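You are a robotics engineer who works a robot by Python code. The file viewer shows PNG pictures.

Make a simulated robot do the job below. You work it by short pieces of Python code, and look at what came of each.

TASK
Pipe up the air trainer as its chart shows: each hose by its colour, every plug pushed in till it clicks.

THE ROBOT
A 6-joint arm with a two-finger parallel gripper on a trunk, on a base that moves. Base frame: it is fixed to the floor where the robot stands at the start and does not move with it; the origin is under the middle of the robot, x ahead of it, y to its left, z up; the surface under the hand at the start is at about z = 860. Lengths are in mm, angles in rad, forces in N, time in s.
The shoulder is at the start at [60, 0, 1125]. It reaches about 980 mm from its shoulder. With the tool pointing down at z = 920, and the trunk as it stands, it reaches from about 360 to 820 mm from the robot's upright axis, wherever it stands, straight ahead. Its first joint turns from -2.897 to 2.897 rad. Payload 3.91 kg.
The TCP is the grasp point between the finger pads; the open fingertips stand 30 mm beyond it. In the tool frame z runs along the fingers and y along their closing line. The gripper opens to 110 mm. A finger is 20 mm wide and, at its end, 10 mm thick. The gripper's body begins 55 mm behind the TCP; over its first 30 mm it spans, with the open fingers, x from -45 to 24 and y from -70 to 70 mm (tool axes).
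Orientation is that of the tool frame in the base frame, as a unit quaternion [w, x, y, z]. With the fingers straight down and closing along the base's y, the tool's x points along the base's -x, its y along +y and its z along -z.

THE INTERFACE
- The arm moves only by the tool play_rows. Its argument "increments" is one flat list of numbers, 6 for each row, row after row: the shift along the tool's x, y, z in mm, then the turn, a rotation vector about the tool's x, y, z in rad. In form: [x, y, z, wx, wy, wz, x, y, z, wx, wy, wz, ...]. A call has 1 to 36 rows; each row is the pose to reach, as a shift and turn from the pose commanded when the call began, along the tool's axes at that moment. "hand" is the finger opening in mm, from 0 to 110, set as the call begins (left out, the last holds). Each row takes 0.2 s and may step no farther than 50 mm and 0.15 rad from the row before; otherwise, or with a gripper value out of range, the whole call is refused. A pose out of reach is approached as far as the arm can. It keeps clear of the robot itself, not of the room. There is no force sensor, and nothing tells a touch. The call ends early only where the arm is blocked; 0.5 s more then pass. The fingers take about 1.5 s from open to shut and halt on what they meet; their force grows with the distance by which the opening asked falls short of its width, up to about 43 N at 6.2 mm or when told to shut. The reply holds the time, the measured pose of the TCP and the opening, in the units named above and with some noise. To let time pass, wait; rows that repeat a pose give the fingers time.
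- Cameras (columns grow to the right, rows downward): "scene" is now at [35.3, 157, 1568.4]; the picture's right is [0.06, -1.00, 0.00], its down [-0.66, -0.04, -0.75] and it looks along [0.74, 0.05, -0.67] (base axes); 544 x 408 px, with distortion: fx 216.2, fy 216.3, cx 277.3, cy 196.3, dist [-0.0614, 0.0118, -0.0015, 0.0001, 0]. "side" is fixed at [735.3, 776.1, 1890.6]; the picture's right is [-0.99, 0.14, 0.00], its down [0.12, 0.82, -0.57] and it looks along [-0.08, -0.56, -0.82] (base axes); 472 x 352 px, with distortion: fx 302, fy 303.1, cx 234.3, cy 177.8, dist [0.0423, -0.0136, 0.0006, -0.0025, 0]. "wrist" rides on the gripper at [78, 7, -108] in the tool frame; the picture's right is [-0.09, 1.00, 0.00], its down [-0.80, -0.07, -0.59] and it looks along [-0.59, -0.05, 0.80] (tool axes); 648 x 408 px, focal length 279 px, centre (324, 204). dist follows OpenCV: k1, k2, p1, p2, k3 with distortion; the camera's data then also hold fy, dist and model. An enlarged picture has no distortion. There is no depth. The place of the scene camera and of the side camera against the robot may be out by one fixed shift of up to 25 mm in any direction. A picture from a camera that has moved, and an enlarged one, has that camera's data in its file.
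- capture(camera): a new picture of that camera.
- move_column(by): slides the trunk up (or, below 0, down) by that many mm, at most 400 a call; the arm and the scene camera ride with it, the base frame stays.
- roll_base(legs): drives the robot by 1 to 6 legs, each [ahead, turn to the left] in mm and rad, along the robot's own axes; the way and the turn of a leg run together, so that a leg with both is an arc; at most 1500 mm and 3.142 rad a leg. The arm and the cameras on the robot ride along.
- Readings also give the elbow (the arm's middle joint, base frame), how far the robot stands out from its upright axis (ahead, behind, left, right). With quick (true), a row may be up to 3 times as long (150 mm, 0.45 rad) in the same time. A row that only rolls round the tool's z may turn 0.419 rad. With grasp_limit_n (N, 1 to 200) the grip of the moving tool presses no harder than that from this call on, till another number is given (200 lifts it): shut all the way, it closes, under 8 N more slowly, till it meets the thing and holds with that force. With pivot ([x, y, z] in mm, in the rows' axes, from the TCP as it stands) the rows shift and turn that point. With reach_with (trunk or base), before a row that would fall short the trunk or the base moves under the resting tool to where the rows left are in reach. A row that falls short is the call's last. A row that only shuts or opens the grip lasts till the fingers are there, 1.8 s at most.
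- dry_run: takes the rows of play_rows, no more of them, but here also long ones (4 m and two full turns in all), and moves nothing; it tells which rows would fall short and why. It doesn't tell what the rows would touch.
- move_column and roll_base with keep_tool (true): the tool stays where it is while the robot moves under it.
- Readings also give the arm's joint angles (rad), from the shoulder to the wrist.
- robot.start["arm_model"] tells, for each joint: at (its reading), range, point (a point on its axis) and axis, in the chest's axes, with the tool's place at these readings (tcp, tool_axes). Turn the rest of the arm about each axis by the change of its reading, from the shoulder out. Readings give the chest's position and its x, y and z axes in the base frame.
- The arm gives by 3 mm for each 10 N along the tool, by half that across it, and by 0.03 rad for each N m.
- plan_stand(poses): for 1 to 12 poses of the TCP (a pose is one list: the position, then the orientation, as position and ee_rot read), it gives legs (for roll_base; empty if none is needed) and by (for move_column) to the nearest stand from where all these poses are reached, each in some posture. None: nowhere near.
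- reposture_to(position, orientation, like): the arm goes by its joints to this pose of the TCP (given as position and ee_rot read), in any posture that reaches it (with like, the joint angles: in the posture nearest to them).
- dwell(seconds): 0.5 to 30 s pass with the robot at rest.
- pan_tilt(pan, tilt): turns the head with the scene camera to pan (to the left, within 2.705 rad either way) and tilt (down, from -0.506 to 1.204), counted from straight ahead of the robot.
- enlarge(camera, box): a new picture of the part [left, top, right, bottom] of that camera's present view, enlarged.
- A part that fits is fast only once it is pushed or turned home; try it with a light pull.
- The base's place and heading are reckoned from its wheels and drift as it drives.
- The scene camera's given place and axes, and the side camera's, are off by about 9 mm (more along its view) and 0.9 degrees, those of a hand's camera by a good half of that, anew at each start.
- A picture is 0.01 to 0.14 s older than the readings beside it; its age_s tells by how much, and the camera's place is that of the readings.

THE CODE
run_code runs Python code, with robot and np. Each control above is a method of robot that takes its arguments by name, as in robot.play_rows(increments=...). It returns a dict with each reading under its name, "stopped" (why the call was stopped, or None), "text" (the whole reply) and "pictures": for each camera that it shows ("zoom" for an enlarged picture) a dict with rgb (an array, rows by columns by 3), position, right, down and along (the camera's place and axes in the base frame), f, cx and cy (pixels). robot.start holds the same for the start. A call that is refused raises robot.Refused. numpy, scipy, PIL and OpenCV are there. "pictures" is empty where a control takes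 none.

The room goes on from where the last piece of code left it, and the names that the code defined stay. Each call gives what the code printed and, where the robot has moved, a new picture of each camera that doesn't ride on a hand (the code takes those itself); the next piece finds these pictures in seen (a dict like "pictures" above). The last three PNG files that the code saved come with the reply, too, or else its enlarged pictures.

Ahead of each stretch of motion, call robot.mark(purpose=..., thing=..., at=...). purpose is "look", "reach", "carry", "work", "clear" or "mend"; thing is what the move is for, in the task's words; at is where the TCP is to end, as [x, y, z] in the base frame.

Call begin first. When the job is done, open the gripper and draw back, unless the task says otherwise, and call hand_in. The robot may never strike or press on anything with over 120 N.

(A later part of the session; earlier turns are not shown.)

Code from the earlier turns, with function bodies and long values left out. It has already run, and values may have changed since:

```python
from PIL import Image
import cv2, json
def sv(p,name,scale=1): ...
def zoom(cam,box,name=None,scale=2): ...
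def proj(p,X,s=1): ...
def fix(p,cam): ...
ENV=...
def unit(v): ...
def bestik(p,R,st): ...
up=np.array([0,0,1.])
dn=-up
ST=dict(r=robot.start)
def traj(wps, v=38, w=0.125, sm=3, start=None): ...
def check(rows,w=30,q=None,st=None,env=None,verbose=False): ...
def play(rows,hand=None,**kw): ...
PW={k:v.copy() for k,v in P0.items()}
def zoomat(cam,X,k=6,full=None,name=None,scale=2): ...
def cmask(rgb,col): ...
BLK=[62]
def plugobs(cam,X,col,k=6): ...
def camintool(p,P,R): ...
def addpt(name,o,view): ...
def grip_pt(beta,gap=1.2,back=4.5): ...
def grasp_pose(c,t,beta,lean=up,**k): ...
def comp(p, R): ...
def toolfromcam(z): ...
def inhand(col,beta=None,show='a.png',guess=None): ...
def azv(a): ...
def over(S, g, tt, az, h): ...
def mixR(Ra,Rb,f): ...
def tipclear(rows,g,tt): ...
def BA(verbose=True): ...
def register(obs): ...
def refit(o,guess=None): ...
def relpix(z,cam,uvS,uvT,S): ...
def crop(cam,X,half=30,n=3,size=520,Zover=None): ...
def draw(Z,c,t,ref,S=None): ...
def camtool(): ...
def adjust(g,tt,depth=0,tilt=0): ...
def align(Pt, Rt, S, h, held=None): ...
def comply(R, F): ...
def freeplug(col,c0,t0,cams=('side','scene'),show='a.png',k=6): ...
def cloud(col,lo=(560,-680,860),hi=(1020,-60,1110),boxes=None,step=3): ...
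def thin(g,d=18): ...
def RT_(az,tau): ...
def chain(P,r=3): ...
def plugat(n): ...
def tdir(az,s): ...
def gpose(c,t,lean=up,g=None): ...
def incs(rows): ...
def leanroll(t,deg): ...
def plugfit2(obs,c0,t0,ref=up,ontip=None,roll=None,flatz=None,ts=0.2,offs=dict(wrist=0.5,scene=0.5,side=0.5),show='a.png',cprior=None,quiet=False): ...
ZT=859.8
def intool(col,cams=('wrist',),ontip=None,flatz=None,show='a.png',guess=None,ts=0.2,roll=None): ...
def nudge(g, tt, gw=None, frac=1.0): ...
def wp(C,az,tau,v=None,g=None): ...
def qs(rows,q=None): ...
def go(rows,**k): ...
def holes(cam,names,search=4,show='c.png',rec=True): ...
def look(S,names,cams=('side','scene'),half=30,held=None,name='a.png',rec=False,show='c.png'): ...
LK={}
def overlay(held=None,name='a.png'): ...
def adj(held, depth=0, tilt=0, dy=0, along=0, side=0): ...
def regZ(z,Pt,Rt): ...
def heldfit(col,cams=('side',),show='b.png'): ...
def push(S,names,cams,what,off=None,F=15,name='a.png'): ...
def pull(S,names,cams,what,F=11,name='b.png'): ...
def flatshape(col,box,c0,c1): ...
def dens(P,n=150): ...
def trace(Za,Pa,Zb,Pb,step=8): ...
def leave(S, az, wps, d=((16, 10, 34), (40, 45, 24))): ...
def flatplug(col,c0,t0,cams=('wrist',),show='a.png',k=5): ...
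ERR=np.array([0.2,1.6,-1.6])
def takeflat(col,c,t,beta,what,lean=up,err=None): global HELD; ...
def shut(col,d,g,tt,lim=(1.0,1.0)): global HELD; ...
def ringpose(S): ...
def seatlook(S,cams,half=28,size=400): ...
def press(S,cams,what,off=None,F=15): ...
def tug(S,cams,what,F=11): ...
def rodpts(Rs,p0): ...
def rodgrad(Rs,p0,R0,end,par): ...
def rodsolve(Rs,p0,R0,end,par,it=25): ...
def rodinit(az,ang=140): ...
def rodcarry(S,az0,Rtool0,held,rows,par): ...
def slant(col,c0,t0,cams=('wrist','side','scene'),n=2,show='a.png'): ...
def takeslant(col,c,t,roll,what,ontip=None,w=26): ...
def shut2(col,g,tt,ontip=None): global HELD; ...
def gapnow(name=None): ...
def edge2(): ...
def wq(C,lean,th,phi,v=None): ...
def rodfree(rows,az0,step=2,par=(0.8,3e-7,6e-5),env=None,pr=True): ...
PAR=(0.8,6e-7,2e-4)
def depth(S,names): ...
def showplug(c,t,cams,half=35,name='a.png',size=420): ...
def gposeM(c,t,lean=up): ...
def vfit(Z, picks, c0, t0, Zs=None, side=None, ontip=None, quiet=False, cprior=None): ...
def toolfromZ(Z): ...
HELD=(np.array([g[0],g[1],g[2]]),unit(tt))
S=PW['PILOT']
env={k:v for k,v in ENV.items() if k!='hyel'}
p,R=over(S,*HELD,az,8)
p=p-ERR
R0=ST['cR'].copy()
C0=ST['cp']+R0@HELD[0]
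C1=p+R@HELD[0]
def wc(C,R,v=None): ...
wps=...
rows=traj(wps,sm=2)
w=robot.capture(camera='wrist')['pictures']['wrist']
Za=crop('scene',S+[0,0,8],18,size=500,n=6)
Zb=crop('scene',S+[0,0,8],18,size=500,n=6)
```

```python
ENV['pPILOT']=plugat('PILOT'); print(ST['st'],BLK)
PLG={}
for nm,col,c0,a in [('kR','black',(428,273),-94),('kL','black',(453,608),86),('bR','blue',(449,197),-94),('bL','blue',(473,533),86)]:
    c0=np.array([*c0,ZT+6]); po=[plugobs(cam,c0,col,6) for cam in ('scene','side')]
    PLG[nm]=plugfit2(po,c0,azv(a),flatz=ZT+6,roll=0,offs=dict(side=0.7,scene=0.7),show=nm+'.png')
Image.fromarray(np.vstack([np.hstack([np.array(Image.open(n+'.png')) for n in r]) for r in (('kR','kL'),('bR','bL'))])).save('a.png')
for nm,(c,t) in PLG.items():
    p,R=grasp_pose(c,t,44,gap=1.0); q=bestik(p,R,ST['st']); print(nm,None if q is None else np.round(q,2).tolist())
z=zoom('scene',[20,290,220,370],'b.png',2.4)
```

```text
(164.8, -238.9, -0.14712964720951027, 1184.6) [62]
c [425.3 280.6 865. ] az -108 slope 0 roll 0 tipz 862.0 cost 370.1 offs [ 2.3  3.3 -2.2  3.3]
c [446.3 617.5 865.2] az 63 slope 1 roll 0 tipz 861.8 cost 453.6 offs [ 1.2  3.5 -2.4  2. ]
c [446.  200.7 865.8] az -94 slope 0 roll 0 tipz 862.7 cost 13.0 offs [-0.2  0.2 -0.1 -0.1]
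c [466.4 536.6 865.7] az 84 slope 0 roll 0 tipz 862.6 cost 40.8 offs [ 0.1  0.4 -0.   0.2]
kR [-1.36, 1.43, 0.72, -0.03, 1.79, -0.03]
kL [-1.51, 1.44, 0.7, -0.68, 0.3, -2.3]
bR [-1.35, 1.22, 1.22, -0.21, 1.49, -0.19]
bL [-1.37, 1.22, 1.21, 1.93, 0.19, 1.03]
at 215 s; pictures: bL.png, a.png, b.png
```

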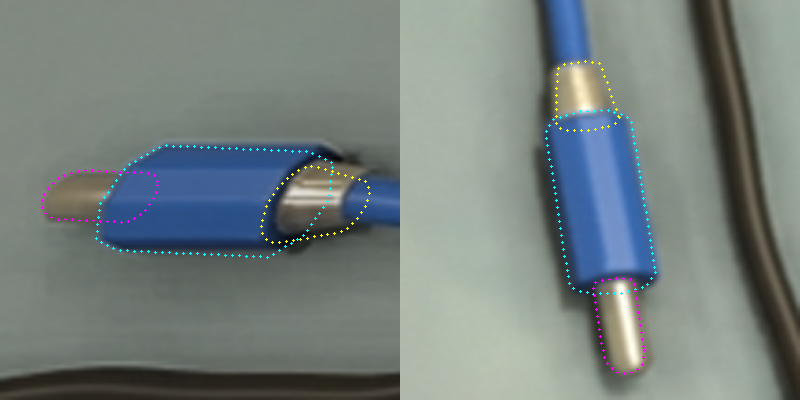

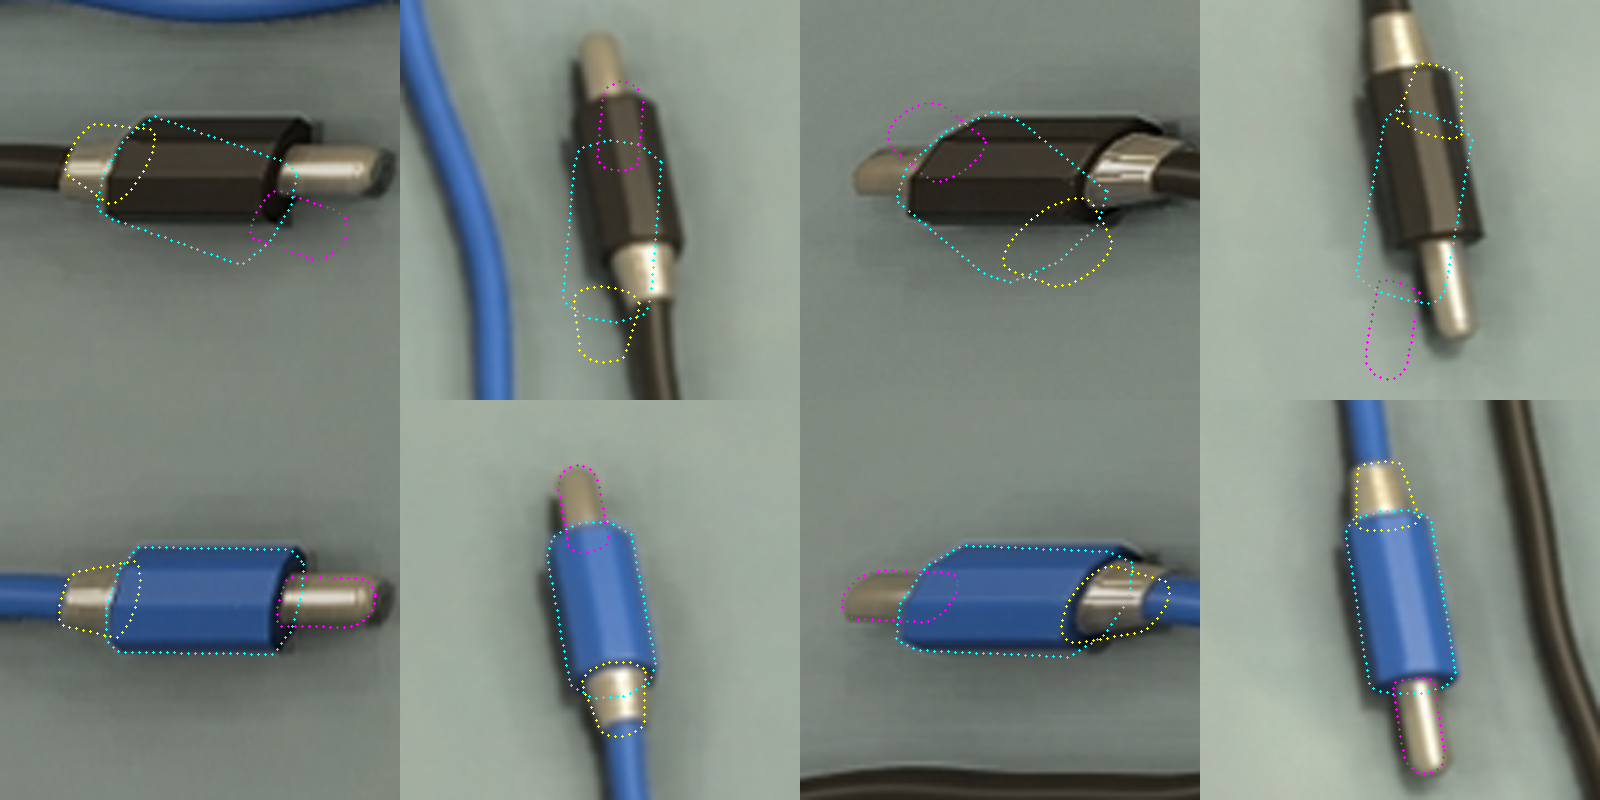

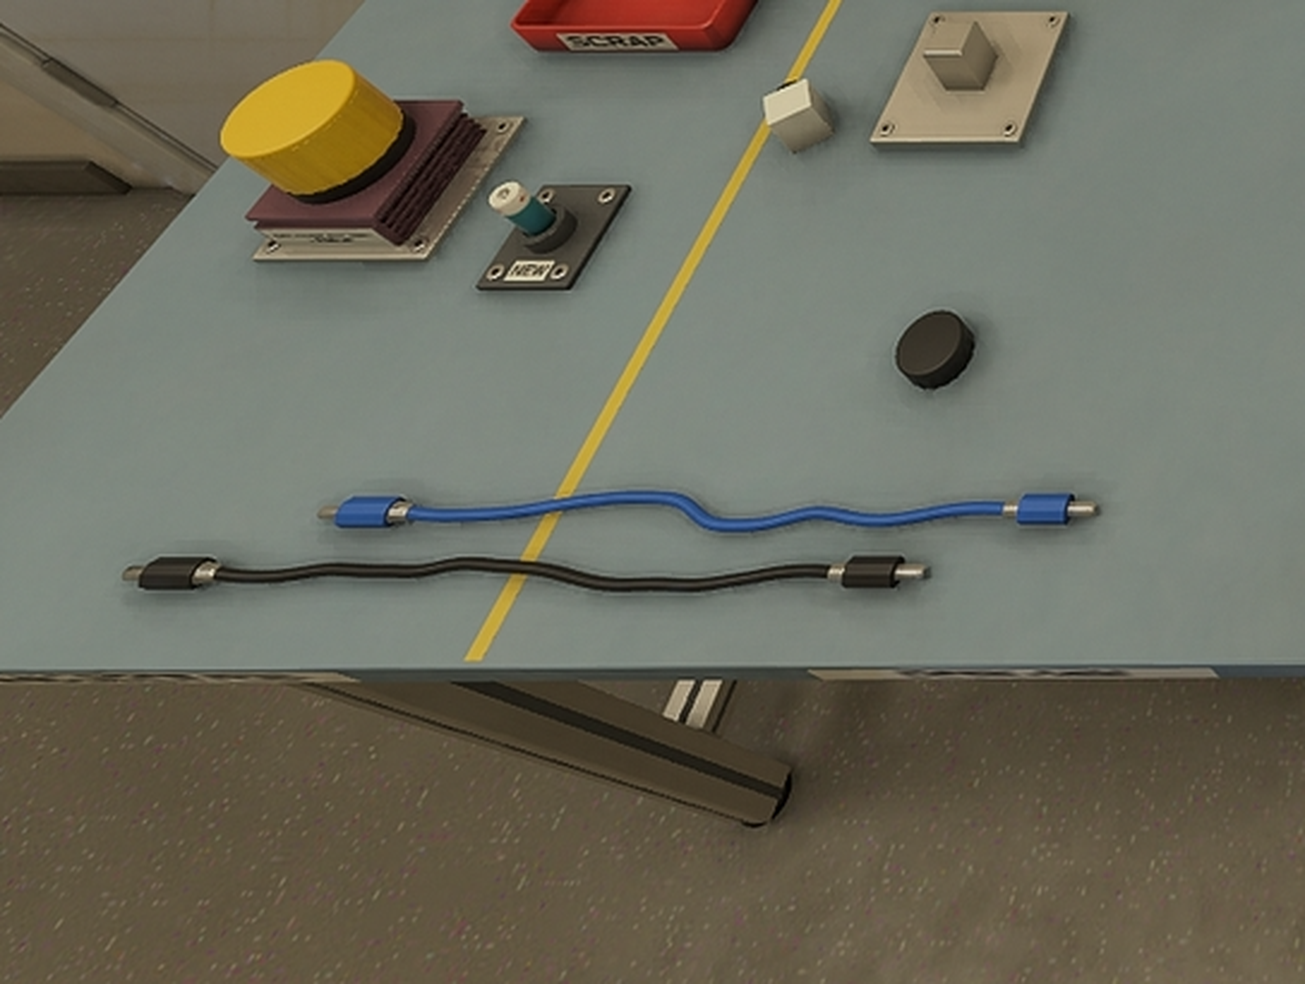

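```python
BLK[0]=92
for nm,col,c0,a in [('kR','black',(426,277),-94),('kL','black',(448,612),86)]:
    c0=np.array([*c0,ZT+6]); po=[plugobs(cam,c0,col,6) for cam in ('scene','side')]
    PLG[nm]=plugfit2(po,c0,azv(a),flatz=ZT+6,roll=0,offs=dict(side=0.7,scene=0.7),show=nm+'.png')
c,t=PLG['kR']
def ortho(cam,C,half,z,res=5,k=6):
    zz=zoomat(cam,np.array([C[0],C[1],z]),k); Z=fix(zz,cam); n=int(2*half*res); a=(np.arange(n)-n/2+.5)/res
    P=np.stack([C[0]-a[:,None]+0*a[None],C[1]-a[None]+0*a[:,None],np.full((n,n),z)],-1).reshape(-1,3); uv=proj(Z,P).reshape(n,n,2).astype(np.float32)
    im=cv2.remap(zz['rgb'],uv[...,0],uv[...,1],cv2.INTER_CUBIC)
    for d in range(-int(half//10)*10,int(half)+1,10):
        for e in range(-int(half//10)*10,int(half)+1,10): cv2.circle(im,(int(n/2+d*res),int(n/2+e*res)),1,(255,0,0),-1)
    return im
Image.fromarray(np.hstack([ortho(cm,c,50,ZT+3,6) for cm in ('scene','side')])).save('a.png')
```

```text
c [425.3 276.3 865.7] az -93 slope 0 roll -0 tipz 862.6 cost 109.7 offs [-0.2  1.2 -2.   0.1]
c [447.1 613.7 865.7] az 80 slope -0 roll 0 tipz 862.7 cost 90.9 offs [-0.8  1.8 -2.8 -0.1]
at 215 s; pictures: kR.png, kL.png, a.png
```

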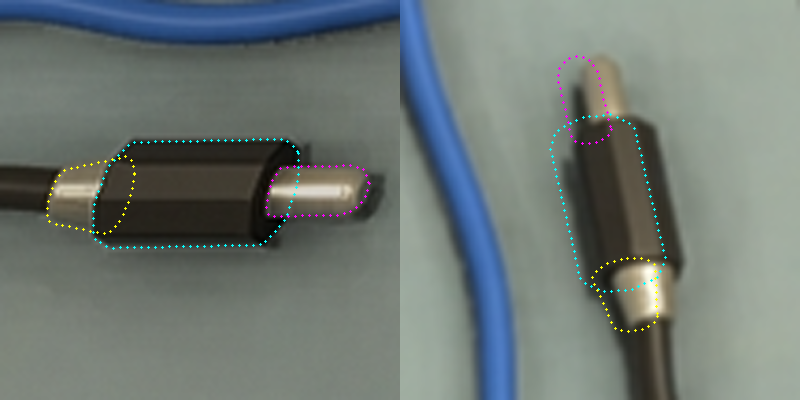

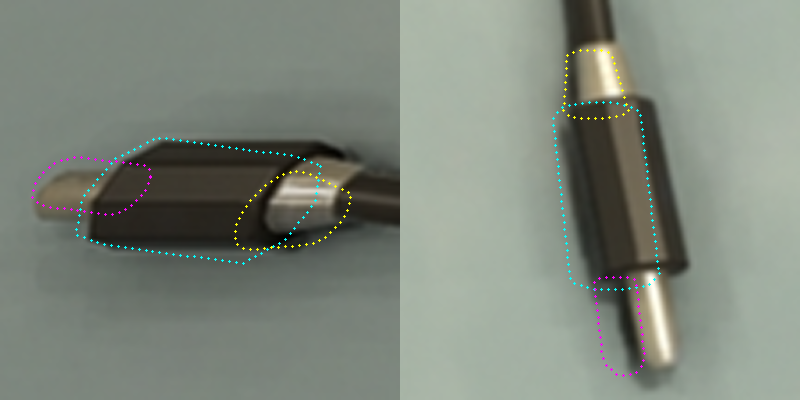

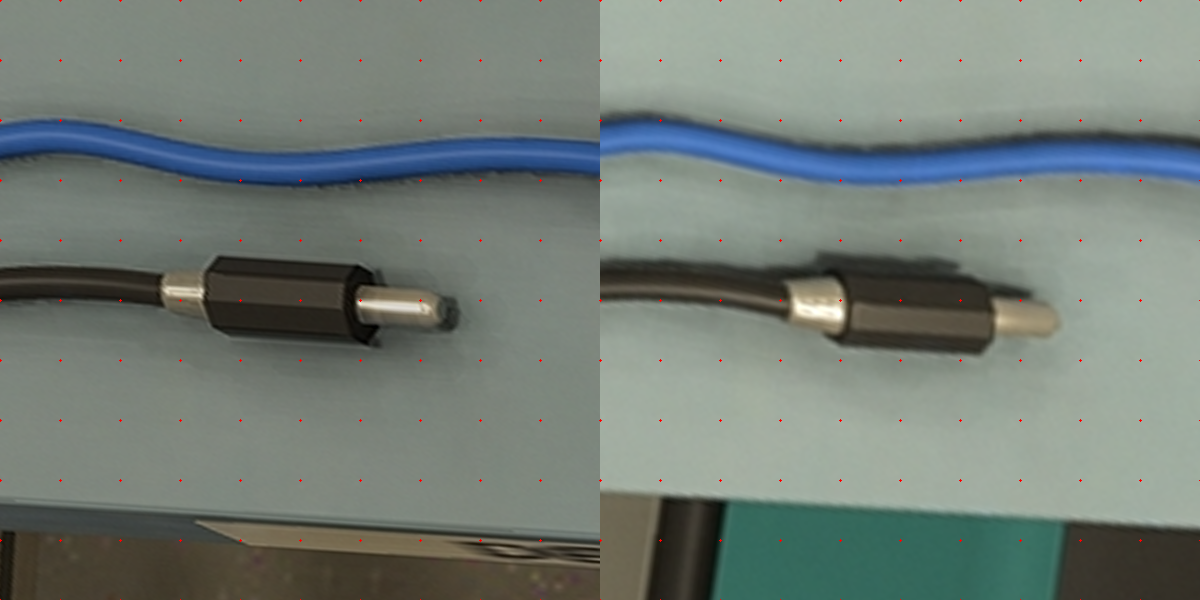

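```python
cK=np.array([424.8,276.3,ZT+6]); tK=azv(-94); BETA=44
pG,RG=grasp_pose(cK,tK,BETA,gap=1.0); pre=pG+[0,0,40]; N=LK['neutral']; R0=ST['cR'].copy()
ENV['hyel']=chain([PW['OUT']+[0,0,25],PW['OUT']+[-10,-5,90],[655,-325,1055],[715,-315,1055],PW['PILOT']+[2,-3,80],PW['PILOT']+[0,0,25]])
wps=[(N,R0,1.5),(N+azv(15)*14+[0,0,10],R0,12),(N+azv(25)*40+[0,0,50],R0,28),([760,-170,1060],mixR(R0,RG,0.2),44),([620,60,1075],mixR(R0,RG,0.6),44),([470,250,1010],mixR(R0,RG,0.95),44),(pre+[3,0,25],RG,35),(pre,RG,18)]
rows=traj(wps,sm=2.5); check(rows,22,verbose=True); print(np.linalg.norm(np.diff([r[0] for r in rows],axis=0),axis=1).max())
```

```text
0 [ 755.  -293.   937.8] [-0.13, 1.14, 1.21, -0.19, 1.54, -0.19] [('pPILOT', 3), ('hyel', 7)]
1 [ 756.3 -292.6  938.3] [-0.14, 1.14, 1.21, -0.19, 1.55, -0.19] [('pPILOT', 3), ('hyel', 7)]
2 [ 761.1 -291.2  942. ] [-0.14, 1.14, 1.18, -0.19, 1.57, -0.2] [('pPILOT', 4), ('hyel', 8)]
3 [ 770.5 -287.2  953.6] [-0.14, 1.15, 1.14, -0.18, 1.61, -0.2] [('pPILOT', 14), ('hyel', 14)]
4 [ 780.3 -278.5  972. ] [-0.16, 1.14, 1.1, -0.18, 1.66, -0.2] [('hyel', 21), ('pPILOT', 31)]
5 [ 783. -259.  995.] [-0.19, 1.11, 1.09, -0.18, 1.69, -0.21] [('hyel', 29), ('wallB', 41)]
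6 [ 777.3 -229.8 1018.6] [-0.25, 1.06, 1.13, -0.19, 1.7, -0.22] [('hyel', 51), ('wallB', 52)]
7 [ 766.5 -195.3 1040.9] [-0.32, 1.0, 1.19, -0.2, 1.71, -0.23] [('wallB', 70), ('hyel', 84)]
8 [ 751.4 -160.  1055.8] [-0.39, 0.95, 1.24, -0.2, 1.7, -0.23] [('wallB', 92), ('hyel', 118)]
9 [ 731.9 -123.9 1063. ] [-0.47, 0.91, 1.3, -0.21, 1.68, -0.23] [('press2', 109), ('press', 117)]
10 [ 709.6  -87.2 1065.4] [-0.55, 0.88, 1.35, -0.21, 1.66, -0.22] [('press2', 104), ('press', 113)]
11 [ 687.3  -50.6 1067.8] [-0.63, 0.86, 1.39, -0.2, 1.65, -0.22] [('joy', 106), ('press2', 108)]
12 [ 665.1  -14.  1070.2] [-0.72, 0.85, 1.4, -0.2, 1.65, -0.21] [('joy', 84), ('press2', 123)]
13 [ 642.7   22.5 1072.3] [-0.8, 0.85, 1.4, -0.2, 1.66, -0.21] [('joy', 76), ('press2', 140)]
14 [ 619.3   57.9 1070.5] [-0.88, 0.86, 1.39, -0.19, 1.66, -0.2] [('joy', 71), ('press2', 166)]
15 [ 594.8   91.7 1063.7] [-0.96, 0.88, 1.38, -0.19, 1.66, -0.2] [('joy', 78), ('key', 171)]
16 [ 569.2  124.4 1053. ] [-1.04, 0.9, 1.36, -0.18, 1.66, -0.19] [('joy', 97), ('key', 170)]
17 [ 543.5  156.9 1041.8] [-1.12, 0.94, 1.31, -0.18, 1.66, -0.19] [('joy', 126), ('p1', 161)]
18 [ 517.8  189.5 1030.7] [-1.2, 0.99, 1.26, -0.18, 1.68, -0.2] [('cap', 152), ('p1', 159)]
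19 [ 492.5  221.4 1019. ] [-1.27, 1.04, 1.18, -0.18, 1.7, -0.2] [('cap', 128), ('p1', 157)]
20 [ 470.1  248.8 1003.4] [-1.32, 1.1, 1.1, -0.18, 1.73, -0.2] [('cap', 110), ('table', 156)]
21 [450.9 271.1 983.5] [-1.37, 1.17, 1.01, -0.18, 1.75, -0.2] [('cap', 96), ('table', 136)]
22 [437.1 285.9 961.7] [-1.4, 1.23, 0.94, -0.17, 1.76, -0.2] [('cap', 87), ('table', 115)]
23 [428.9 293.7 943.2] [-1.41, 1.28, 0.89, -0.17, 1.76, -0.19] [('cap', 83), ('table', 96)]
24 [426.6 295.2 932.6] [-1.42, 1.3, 0.87, -0.17, 1.76, -0.19] [('cap', 80), ('table', 86)]
25 [426.1 295.2 928.8] [-1.42, 1.31, 0.87, -0.17, 1.75, -0.19] [('cap', 78), ('table', 82)]
rows 26 joint margin 0.25 max dq 0.09 q end [-1.42, 1.31, 0.87, -0.17, 1.75, -0.19] [('pPILOT', (3, 1)), ('hyel', (7, 1)), ('valve', (9, 0)), ('wallB', (41, 4))]
42.93528851613056
at 215 s; pictures: none, as the robot has not moved
```

```python
robot.mark(purpose='reach',thing='black hose plug',at=pG.round().tolist()); go(rows,hand=19)
w=robot.capture(camera='wrist')['pictures']['wrist']; sv(w,'w.png',2)
c,t,Pt,Rt=flatplug('black',cK,tK)
zoomat('side',PW['PILOT']+[-40,-50,60],4,name='b.png',scale=2);
```

```text
t 221.2 pos [424.6 295.6 926. ] err [-1.5  0.4 -2.8] rot err deg [0.12, -0.13, 0.18] grip 18.9 q [-1.42, 1.31, 0.87, -0.17, 1.74, -0.19]
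c [422.7 271.6 866.4] az -117 slope -0 roll -1 tipz 863.5 cost 1117.2 offs [-0. -0.]
tool by camera - command [-1.3 -0.2 -3.1]
at 221 s; pictures: scene, side, w.png, a.png, b.png
```

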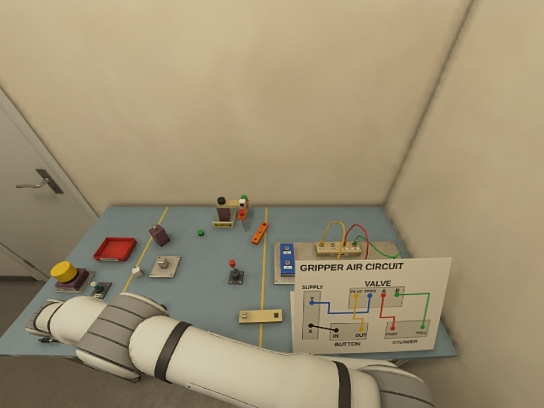

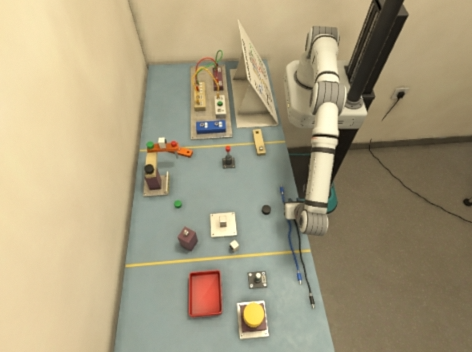

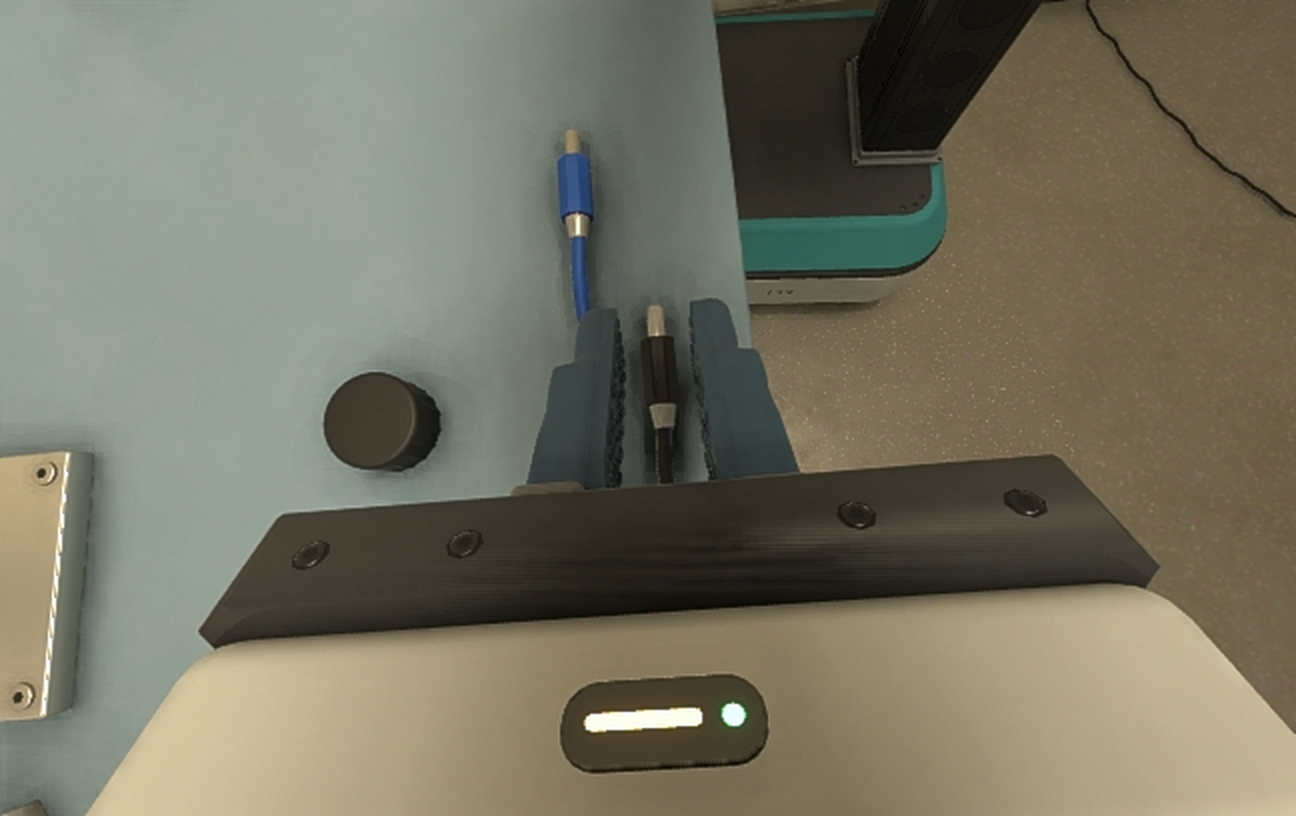

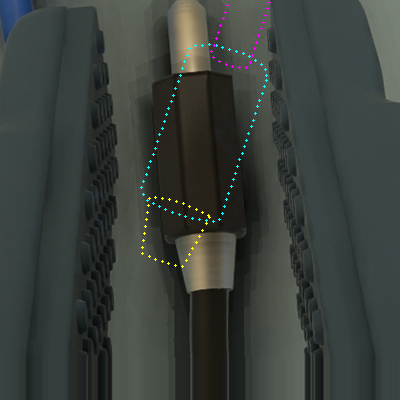

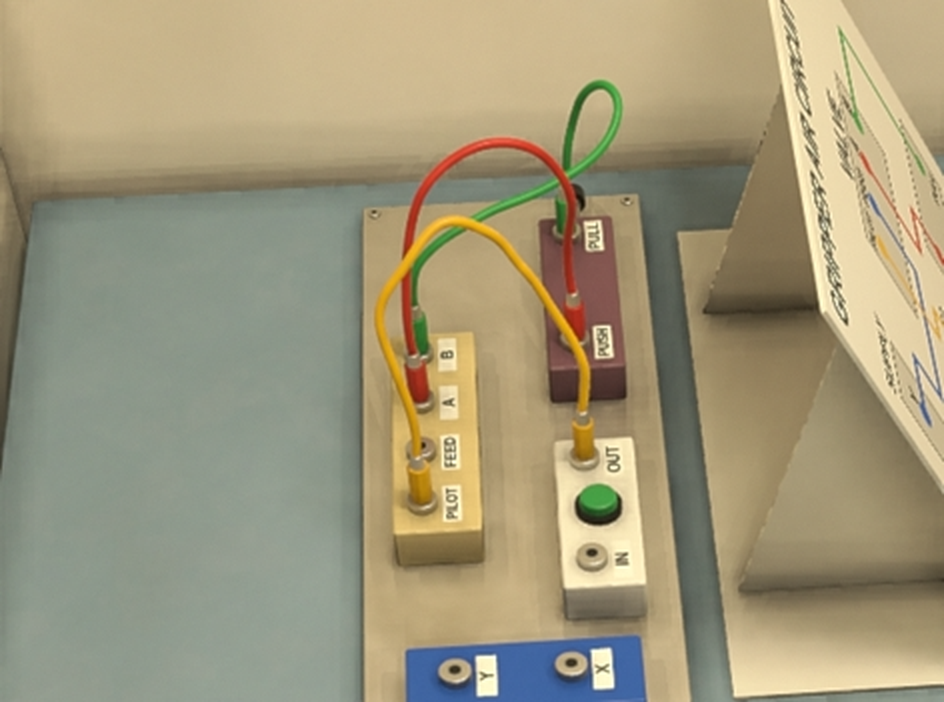

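```python
BLK[0]=58
c,t,Pt,Rt=flatplug('black',cK,tK,show='b.png')
Z=crop('wrist',cK,32,size=800); Image.fromarray(np.hstack([Z['rgb'],draw(Z,c,t,up)])).save('a.png')
Zsc=fix(zoomat('scene',np.array([690,-380,980.]),4,name='c.png',scale=2),'scene')
```

```text
c [423.6 277.5 866. ] az -93 slope 0 roll -1 tipz 863.0 cost 81.7 offs [-0. -0.]
tool by camera - command [-1.3 -0.2 -3.1]
at 221 s; pictures: b.png, a.png, c.png
```

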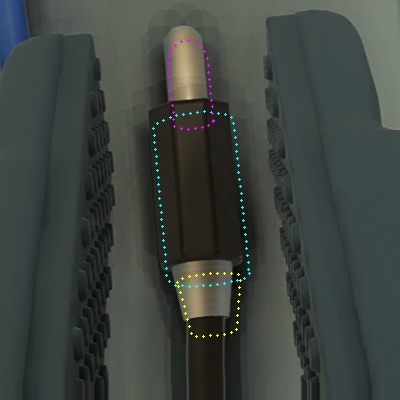

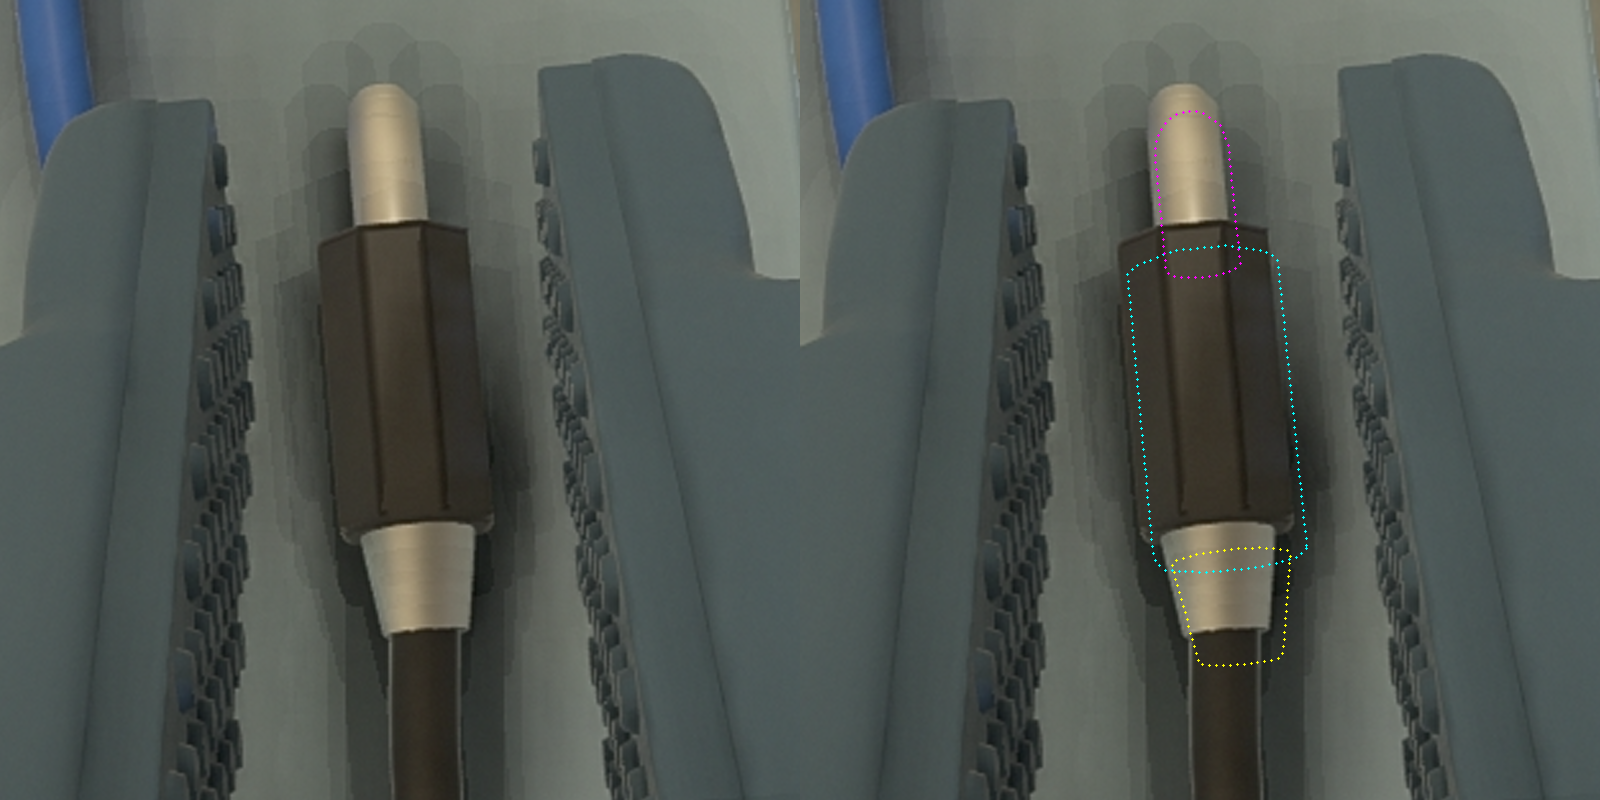

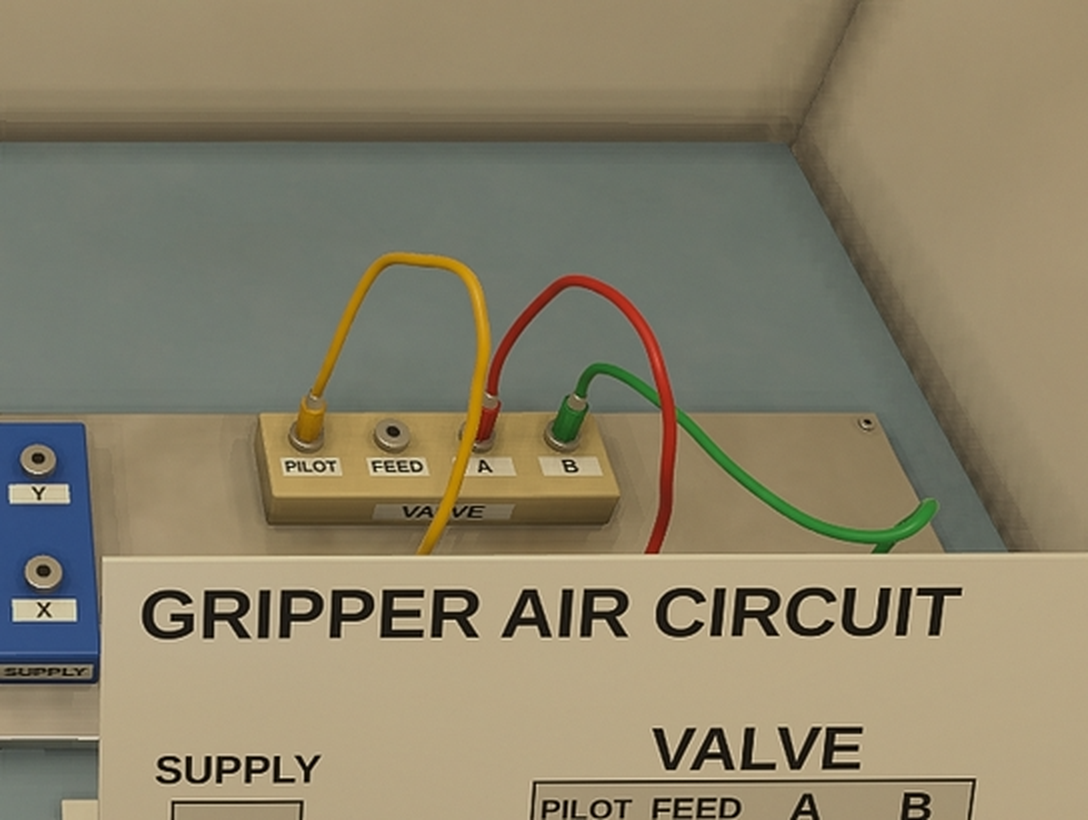

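```python
pk=[(1,1,(319,246)),(2,1,(357,230)),(3,1,(423,225)),(4,1,(468,233)),(1,-1,(341,526)),(2,-1,(383,514)),(3,-1,(446,508)),(4,-1,(492,514))]
c,t,rf=vfit(Z,pk,cK,tK); o=Z['position']; c=o+(c-o)*(ZT+6-o[2])/(c[2]-o[2]); t=unit([t[0],t[1],0]); Pt,Rt=toolfromZ(Z); print(c,Pt-ST['cp'])
Image.fromarray(draw(Z,c,t,up)).save('a.png')
Zsd=fix(zoomat('side',PW['PILOT']+[-40,-50,60],4),'side')
Ps=[(417,455),(410,420),(395,370),(381,320),(390,285),(415,245),(450,220),(485,230),(515,260),(545,300),(575,340),(586,380),(583,410)]
Pc=[(316,395),(325,365),(345,315),(370,275),(395,257),(440,262),(470,280),(485,330),(480,390),(465,460),(445,515),(425,550)]
HY=trace(Zsd,Ps,Zsc,Pc); print(HY.round())
```

```text
c [424.1 275.3 866.4] az -93.7 slope -0.8 leanroll 0 tipz 863.7 cost 0.8 [0. 0.]
[424.1 275.2 865.8] [-1.3 -0.2 -3.1]
[[ 733. -297.  934.]
 [ 734. -299.  953.]
 [ 736. -301.  970.]
 [ 739. -304.  986.]
 [ 742. -310. 1000.]
 [ 744. -316. 1013.]
 [ 739. -321. 1027.]
 [ 731. -328. 1037.]
 [ 721. -337. 1043.]
 [ 708. -336. 1055.]
 [ 696. -341. 1055.]
 [ 687. -344. 1049.]
 [ 677. -343. 1040.]
 [ 670. -342. 1030.]
 [ 663. -341. 1020.]
 [ 657. -339. 1009.]
 [ 650. -336.  998.]
 [ 643. -332.  989.]
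 [ 637. -328.  978.]
 [ 633. -324.  964.]]
at 221 s; pictures: a.png
```

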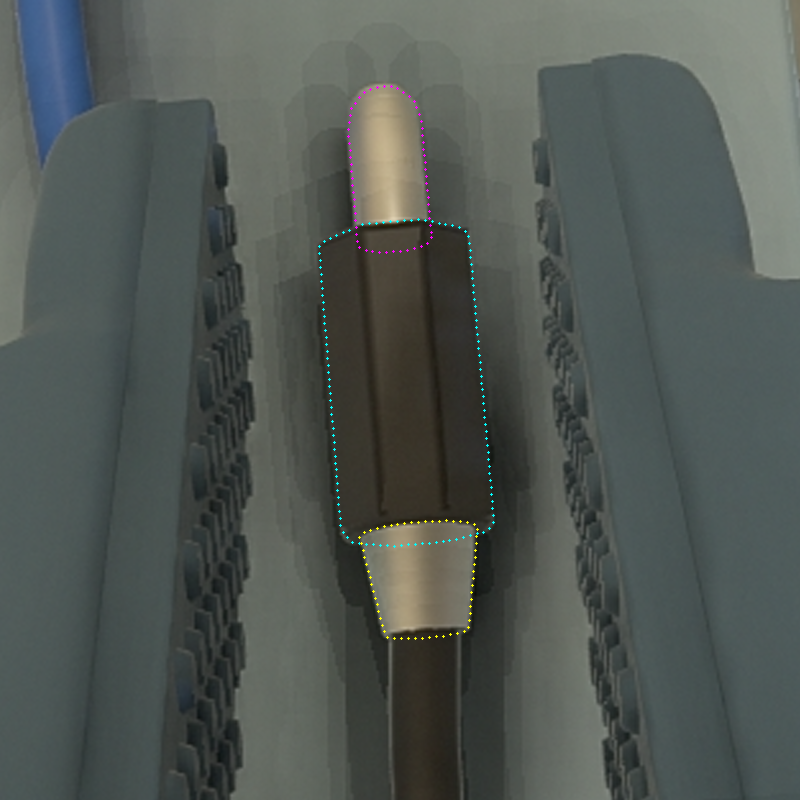

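```python
ENV['hyel']=chain(np.vstack([[PW['PILOT']+[0,0,25]],HY[::2],[PW['OUT']+[0,0,25]]]))
cK,tK=c,t; pG,RG=grasp_pose(cK,tK,BETA,gap=1.0); pc=pG-np.array([-1.2,-0.1,-2.7])
rows=traj([(pc+[0,0,12],RG,20),(pc,RG,8)],sm=1.5,w=0.1); check(rows,19)
robot.mark(purpose='reach',thing='black hose plug',at=pG.round().tolist()); play(rows)
gw,tw=grip_pt(BETA,gap=1.0); Z=crop('wrist',cK,28,size=800); Pt,Rt=toolfromZ(Z)
Image.fromarray(np.hstack([Z['rgb'],draw(Z,Pt+Rt@gw,Rt@tw,up)])).save('a.png'); print(Pt-pG,gw)
```

```text
rows 5 joint margin 0.26 max dq 0.02 q end [-1.42, 1.38, 0.82, -0.17, 1.72, -0.19] [('table', (44, 4)), ('cap', (67, 4)), ('p1', (162, 4)), ('chart', (208, 4))]
t 222.5 pos [426.1 295.2 891.8] err [-0.5  1.1  0.3] rot err deg [0.12, -0.19, -0.3] grip 18.8 q [-1.42, 1.39, 0.81, -0.17, 1.73, -0.18]
[0.9 1.2 3. ] [-3.4  0.  29.6]
at 223 s; pictures: scene, side, a.png
```

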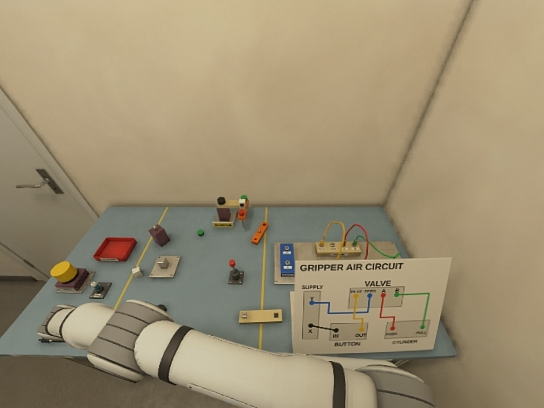

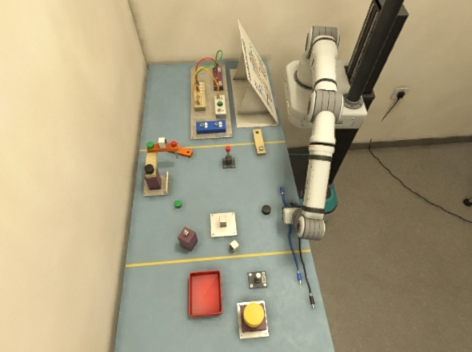

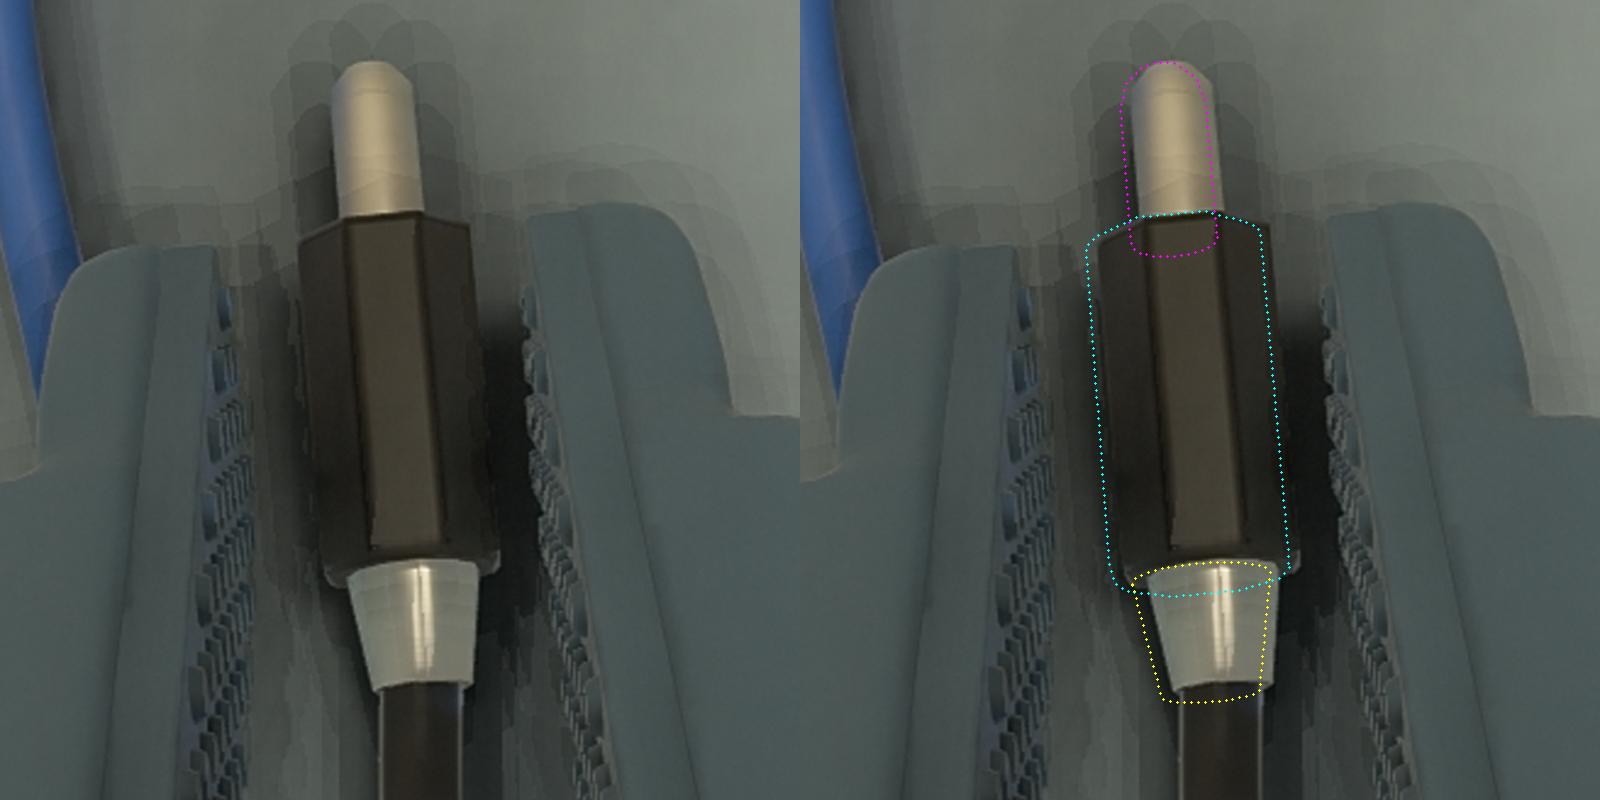

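```python
pk=[(1,1,(299,242)),(2,1,(343,222)),(3,1,(419,216)),(4,1,(470,227)),(1,-1,(325,570)),(2,-1,(371,549)),(3,-1,(444,542)),(4,-1,(499,554))]
c,t,rf=vfit(Z,pk,cK,tK); g=Rt.T@(c-Pt); print('free fit: plug - wanted',ST['cR']@(g-gw))
o=Z['position']; c=o+(c-o)*(ZT+6-o[2])/(c[2]-o[2]); g=Rt.T@(c-Pt); d=ST['cR']@(g-gw); print('flat fit',d)
d[2]=np.clip(d[2],-2.2,0); R=ST['cR'].copy(); play([(ST['cp']+d*0.6,R),(ST['cp']+d,R),(ST['cp']+d,R)],hand=0)
Z=crop('wrist',cK,28,size=800); Pt,Rt=toolfromZ(Z)
Image.fromarray(np.hstack([Z['rgb'],draw(Z,Pt+Rt@gw,Rt@tw,up)])).save('a.png'); print(Pt-pG,gw)
```

```text
c [424.2 276.3 868.6] az -93.9 slope -0.8 leanroll 1 tipz 865.9 cost 3.8 [0. 0.]
free fit: plug - wanted [-0.9 -0.  -0.1]
flat fit [-0.9 -0.9 -2.9]
t 223.3 pos [424.2 295.2 890.7] err [-1.5  1.9  1.4] rot err deg [0.01, -0.4, 0.23] grip 11.2 q [-1.42, 1.39, 0.82, -0.18, 1.72, -0.19]
[0.4 1.4 1.2] [-3.4  0.  29.6]
at 223 s; pictures: scene, side, a.png
```

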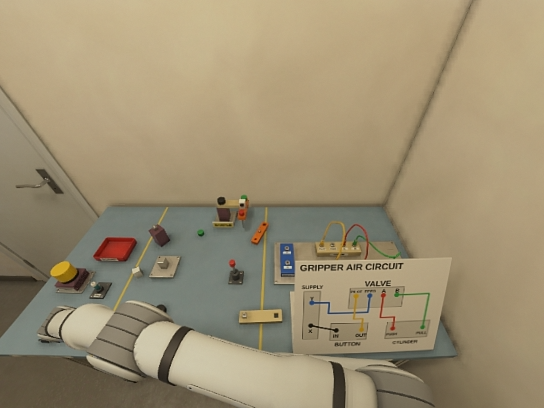

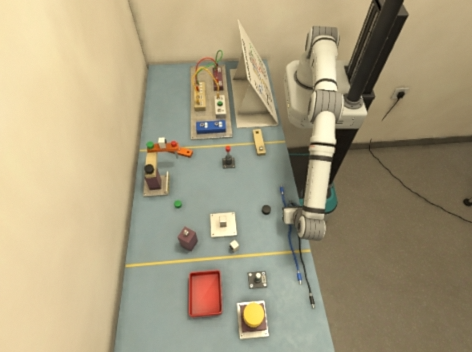

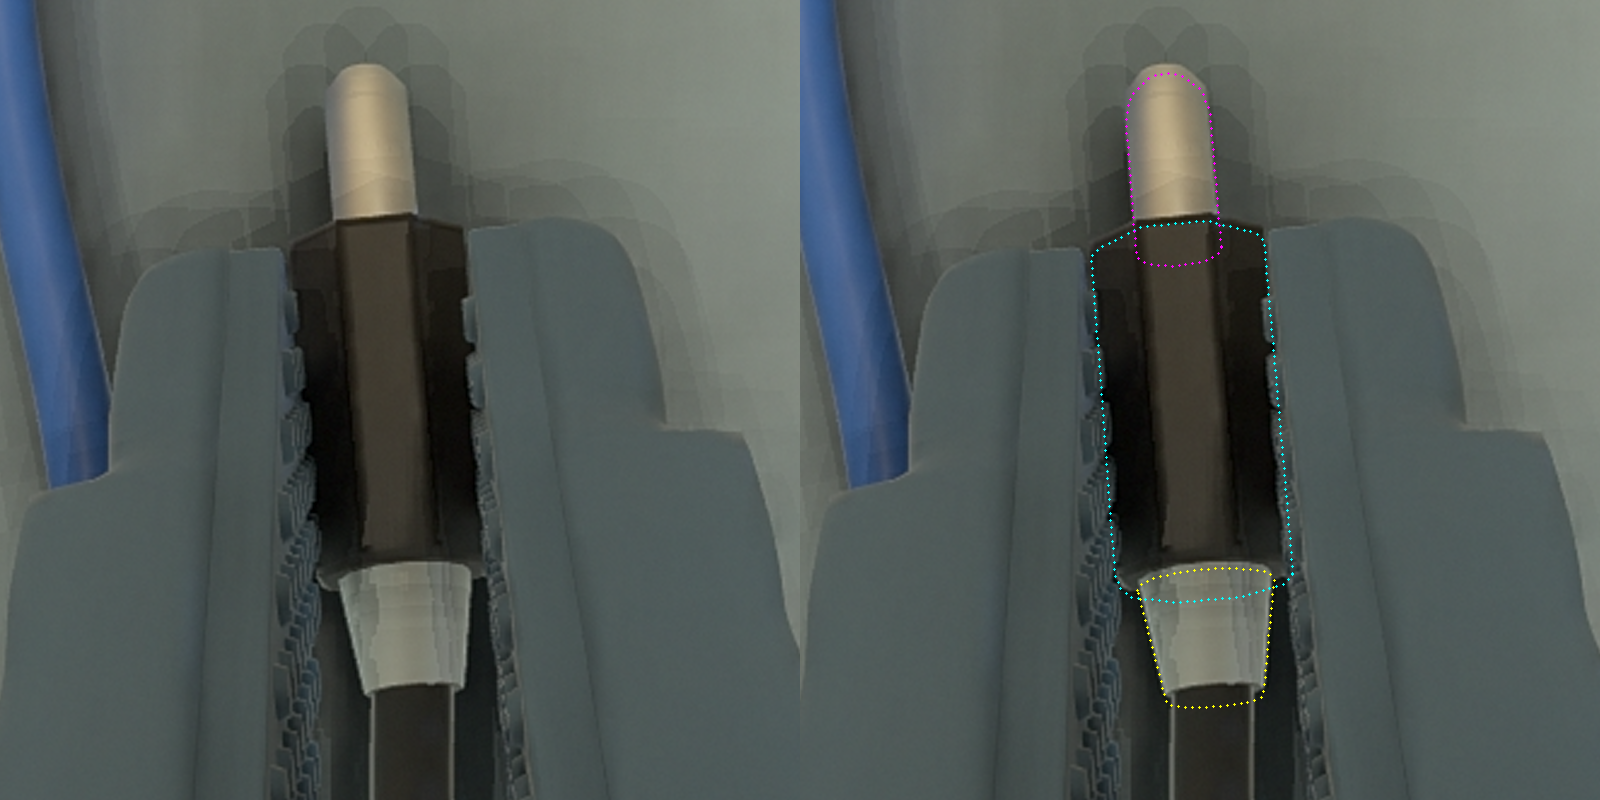

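```python
pk=[(1,1,(290,246)),(2,1,(337,226)),(3,1,(412,219)),(4,1,(464,229)),(1,-1,(318,574)),(2,-1,(363,552)),(3,-1,(436,546))]
c,t,rf=vfit(Z,pk,cK,tK); g=Rt.T@(c-Pt); tt=Rt.T@t; print(g,gw,np.degrees(np.arctan2(tt[0],tt[2])),tt[1])
HELD=(gw+0.6*tw,unit(tw+[0,0.005,0]))
import types
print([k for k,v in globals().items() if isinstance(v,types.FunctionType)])
print(PAR)
```

```text
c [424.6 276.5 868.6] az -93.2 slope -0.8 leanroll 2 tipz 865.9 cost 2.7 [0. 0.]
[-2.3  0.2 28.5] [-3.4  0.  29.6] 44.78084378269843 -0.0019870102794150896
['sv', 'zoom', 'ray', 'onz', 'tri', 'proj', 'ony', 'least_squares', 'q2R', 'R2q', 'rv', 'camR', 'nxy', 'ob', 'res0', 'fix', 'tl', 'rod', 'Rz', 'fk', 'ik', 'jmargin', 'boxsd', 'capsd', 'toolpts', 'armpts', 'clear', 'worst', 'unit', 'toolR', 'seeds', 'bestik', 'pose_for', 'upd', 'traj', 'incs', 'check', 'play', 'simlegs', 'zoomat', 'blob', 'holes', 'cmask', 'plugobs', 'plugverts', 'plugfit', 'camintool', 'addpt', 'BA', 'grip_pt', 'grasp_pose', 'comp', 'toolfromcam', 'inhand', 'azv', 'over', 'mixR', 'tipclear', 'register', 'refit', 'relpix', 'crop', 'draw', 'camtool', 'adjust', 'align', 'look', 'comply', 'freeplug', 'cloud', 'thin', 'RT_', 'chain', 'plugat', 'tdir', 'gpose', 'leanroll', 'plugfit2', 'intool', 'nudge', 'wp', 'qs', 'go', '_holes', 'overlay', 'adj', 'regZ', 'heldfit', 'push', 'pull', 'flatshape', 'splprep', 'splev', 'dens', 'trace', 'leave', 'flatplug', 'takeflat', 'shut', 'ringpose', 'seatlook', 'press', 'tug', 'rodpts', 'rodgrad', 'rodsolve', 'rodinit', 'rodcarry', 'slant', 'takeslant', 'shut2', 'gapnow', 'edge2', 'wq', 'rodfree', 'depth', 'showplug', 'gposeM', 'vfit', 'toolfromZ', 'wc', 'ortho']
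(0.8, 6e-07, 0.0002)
at 223 s; pictures: none, as the robot has not moved
```

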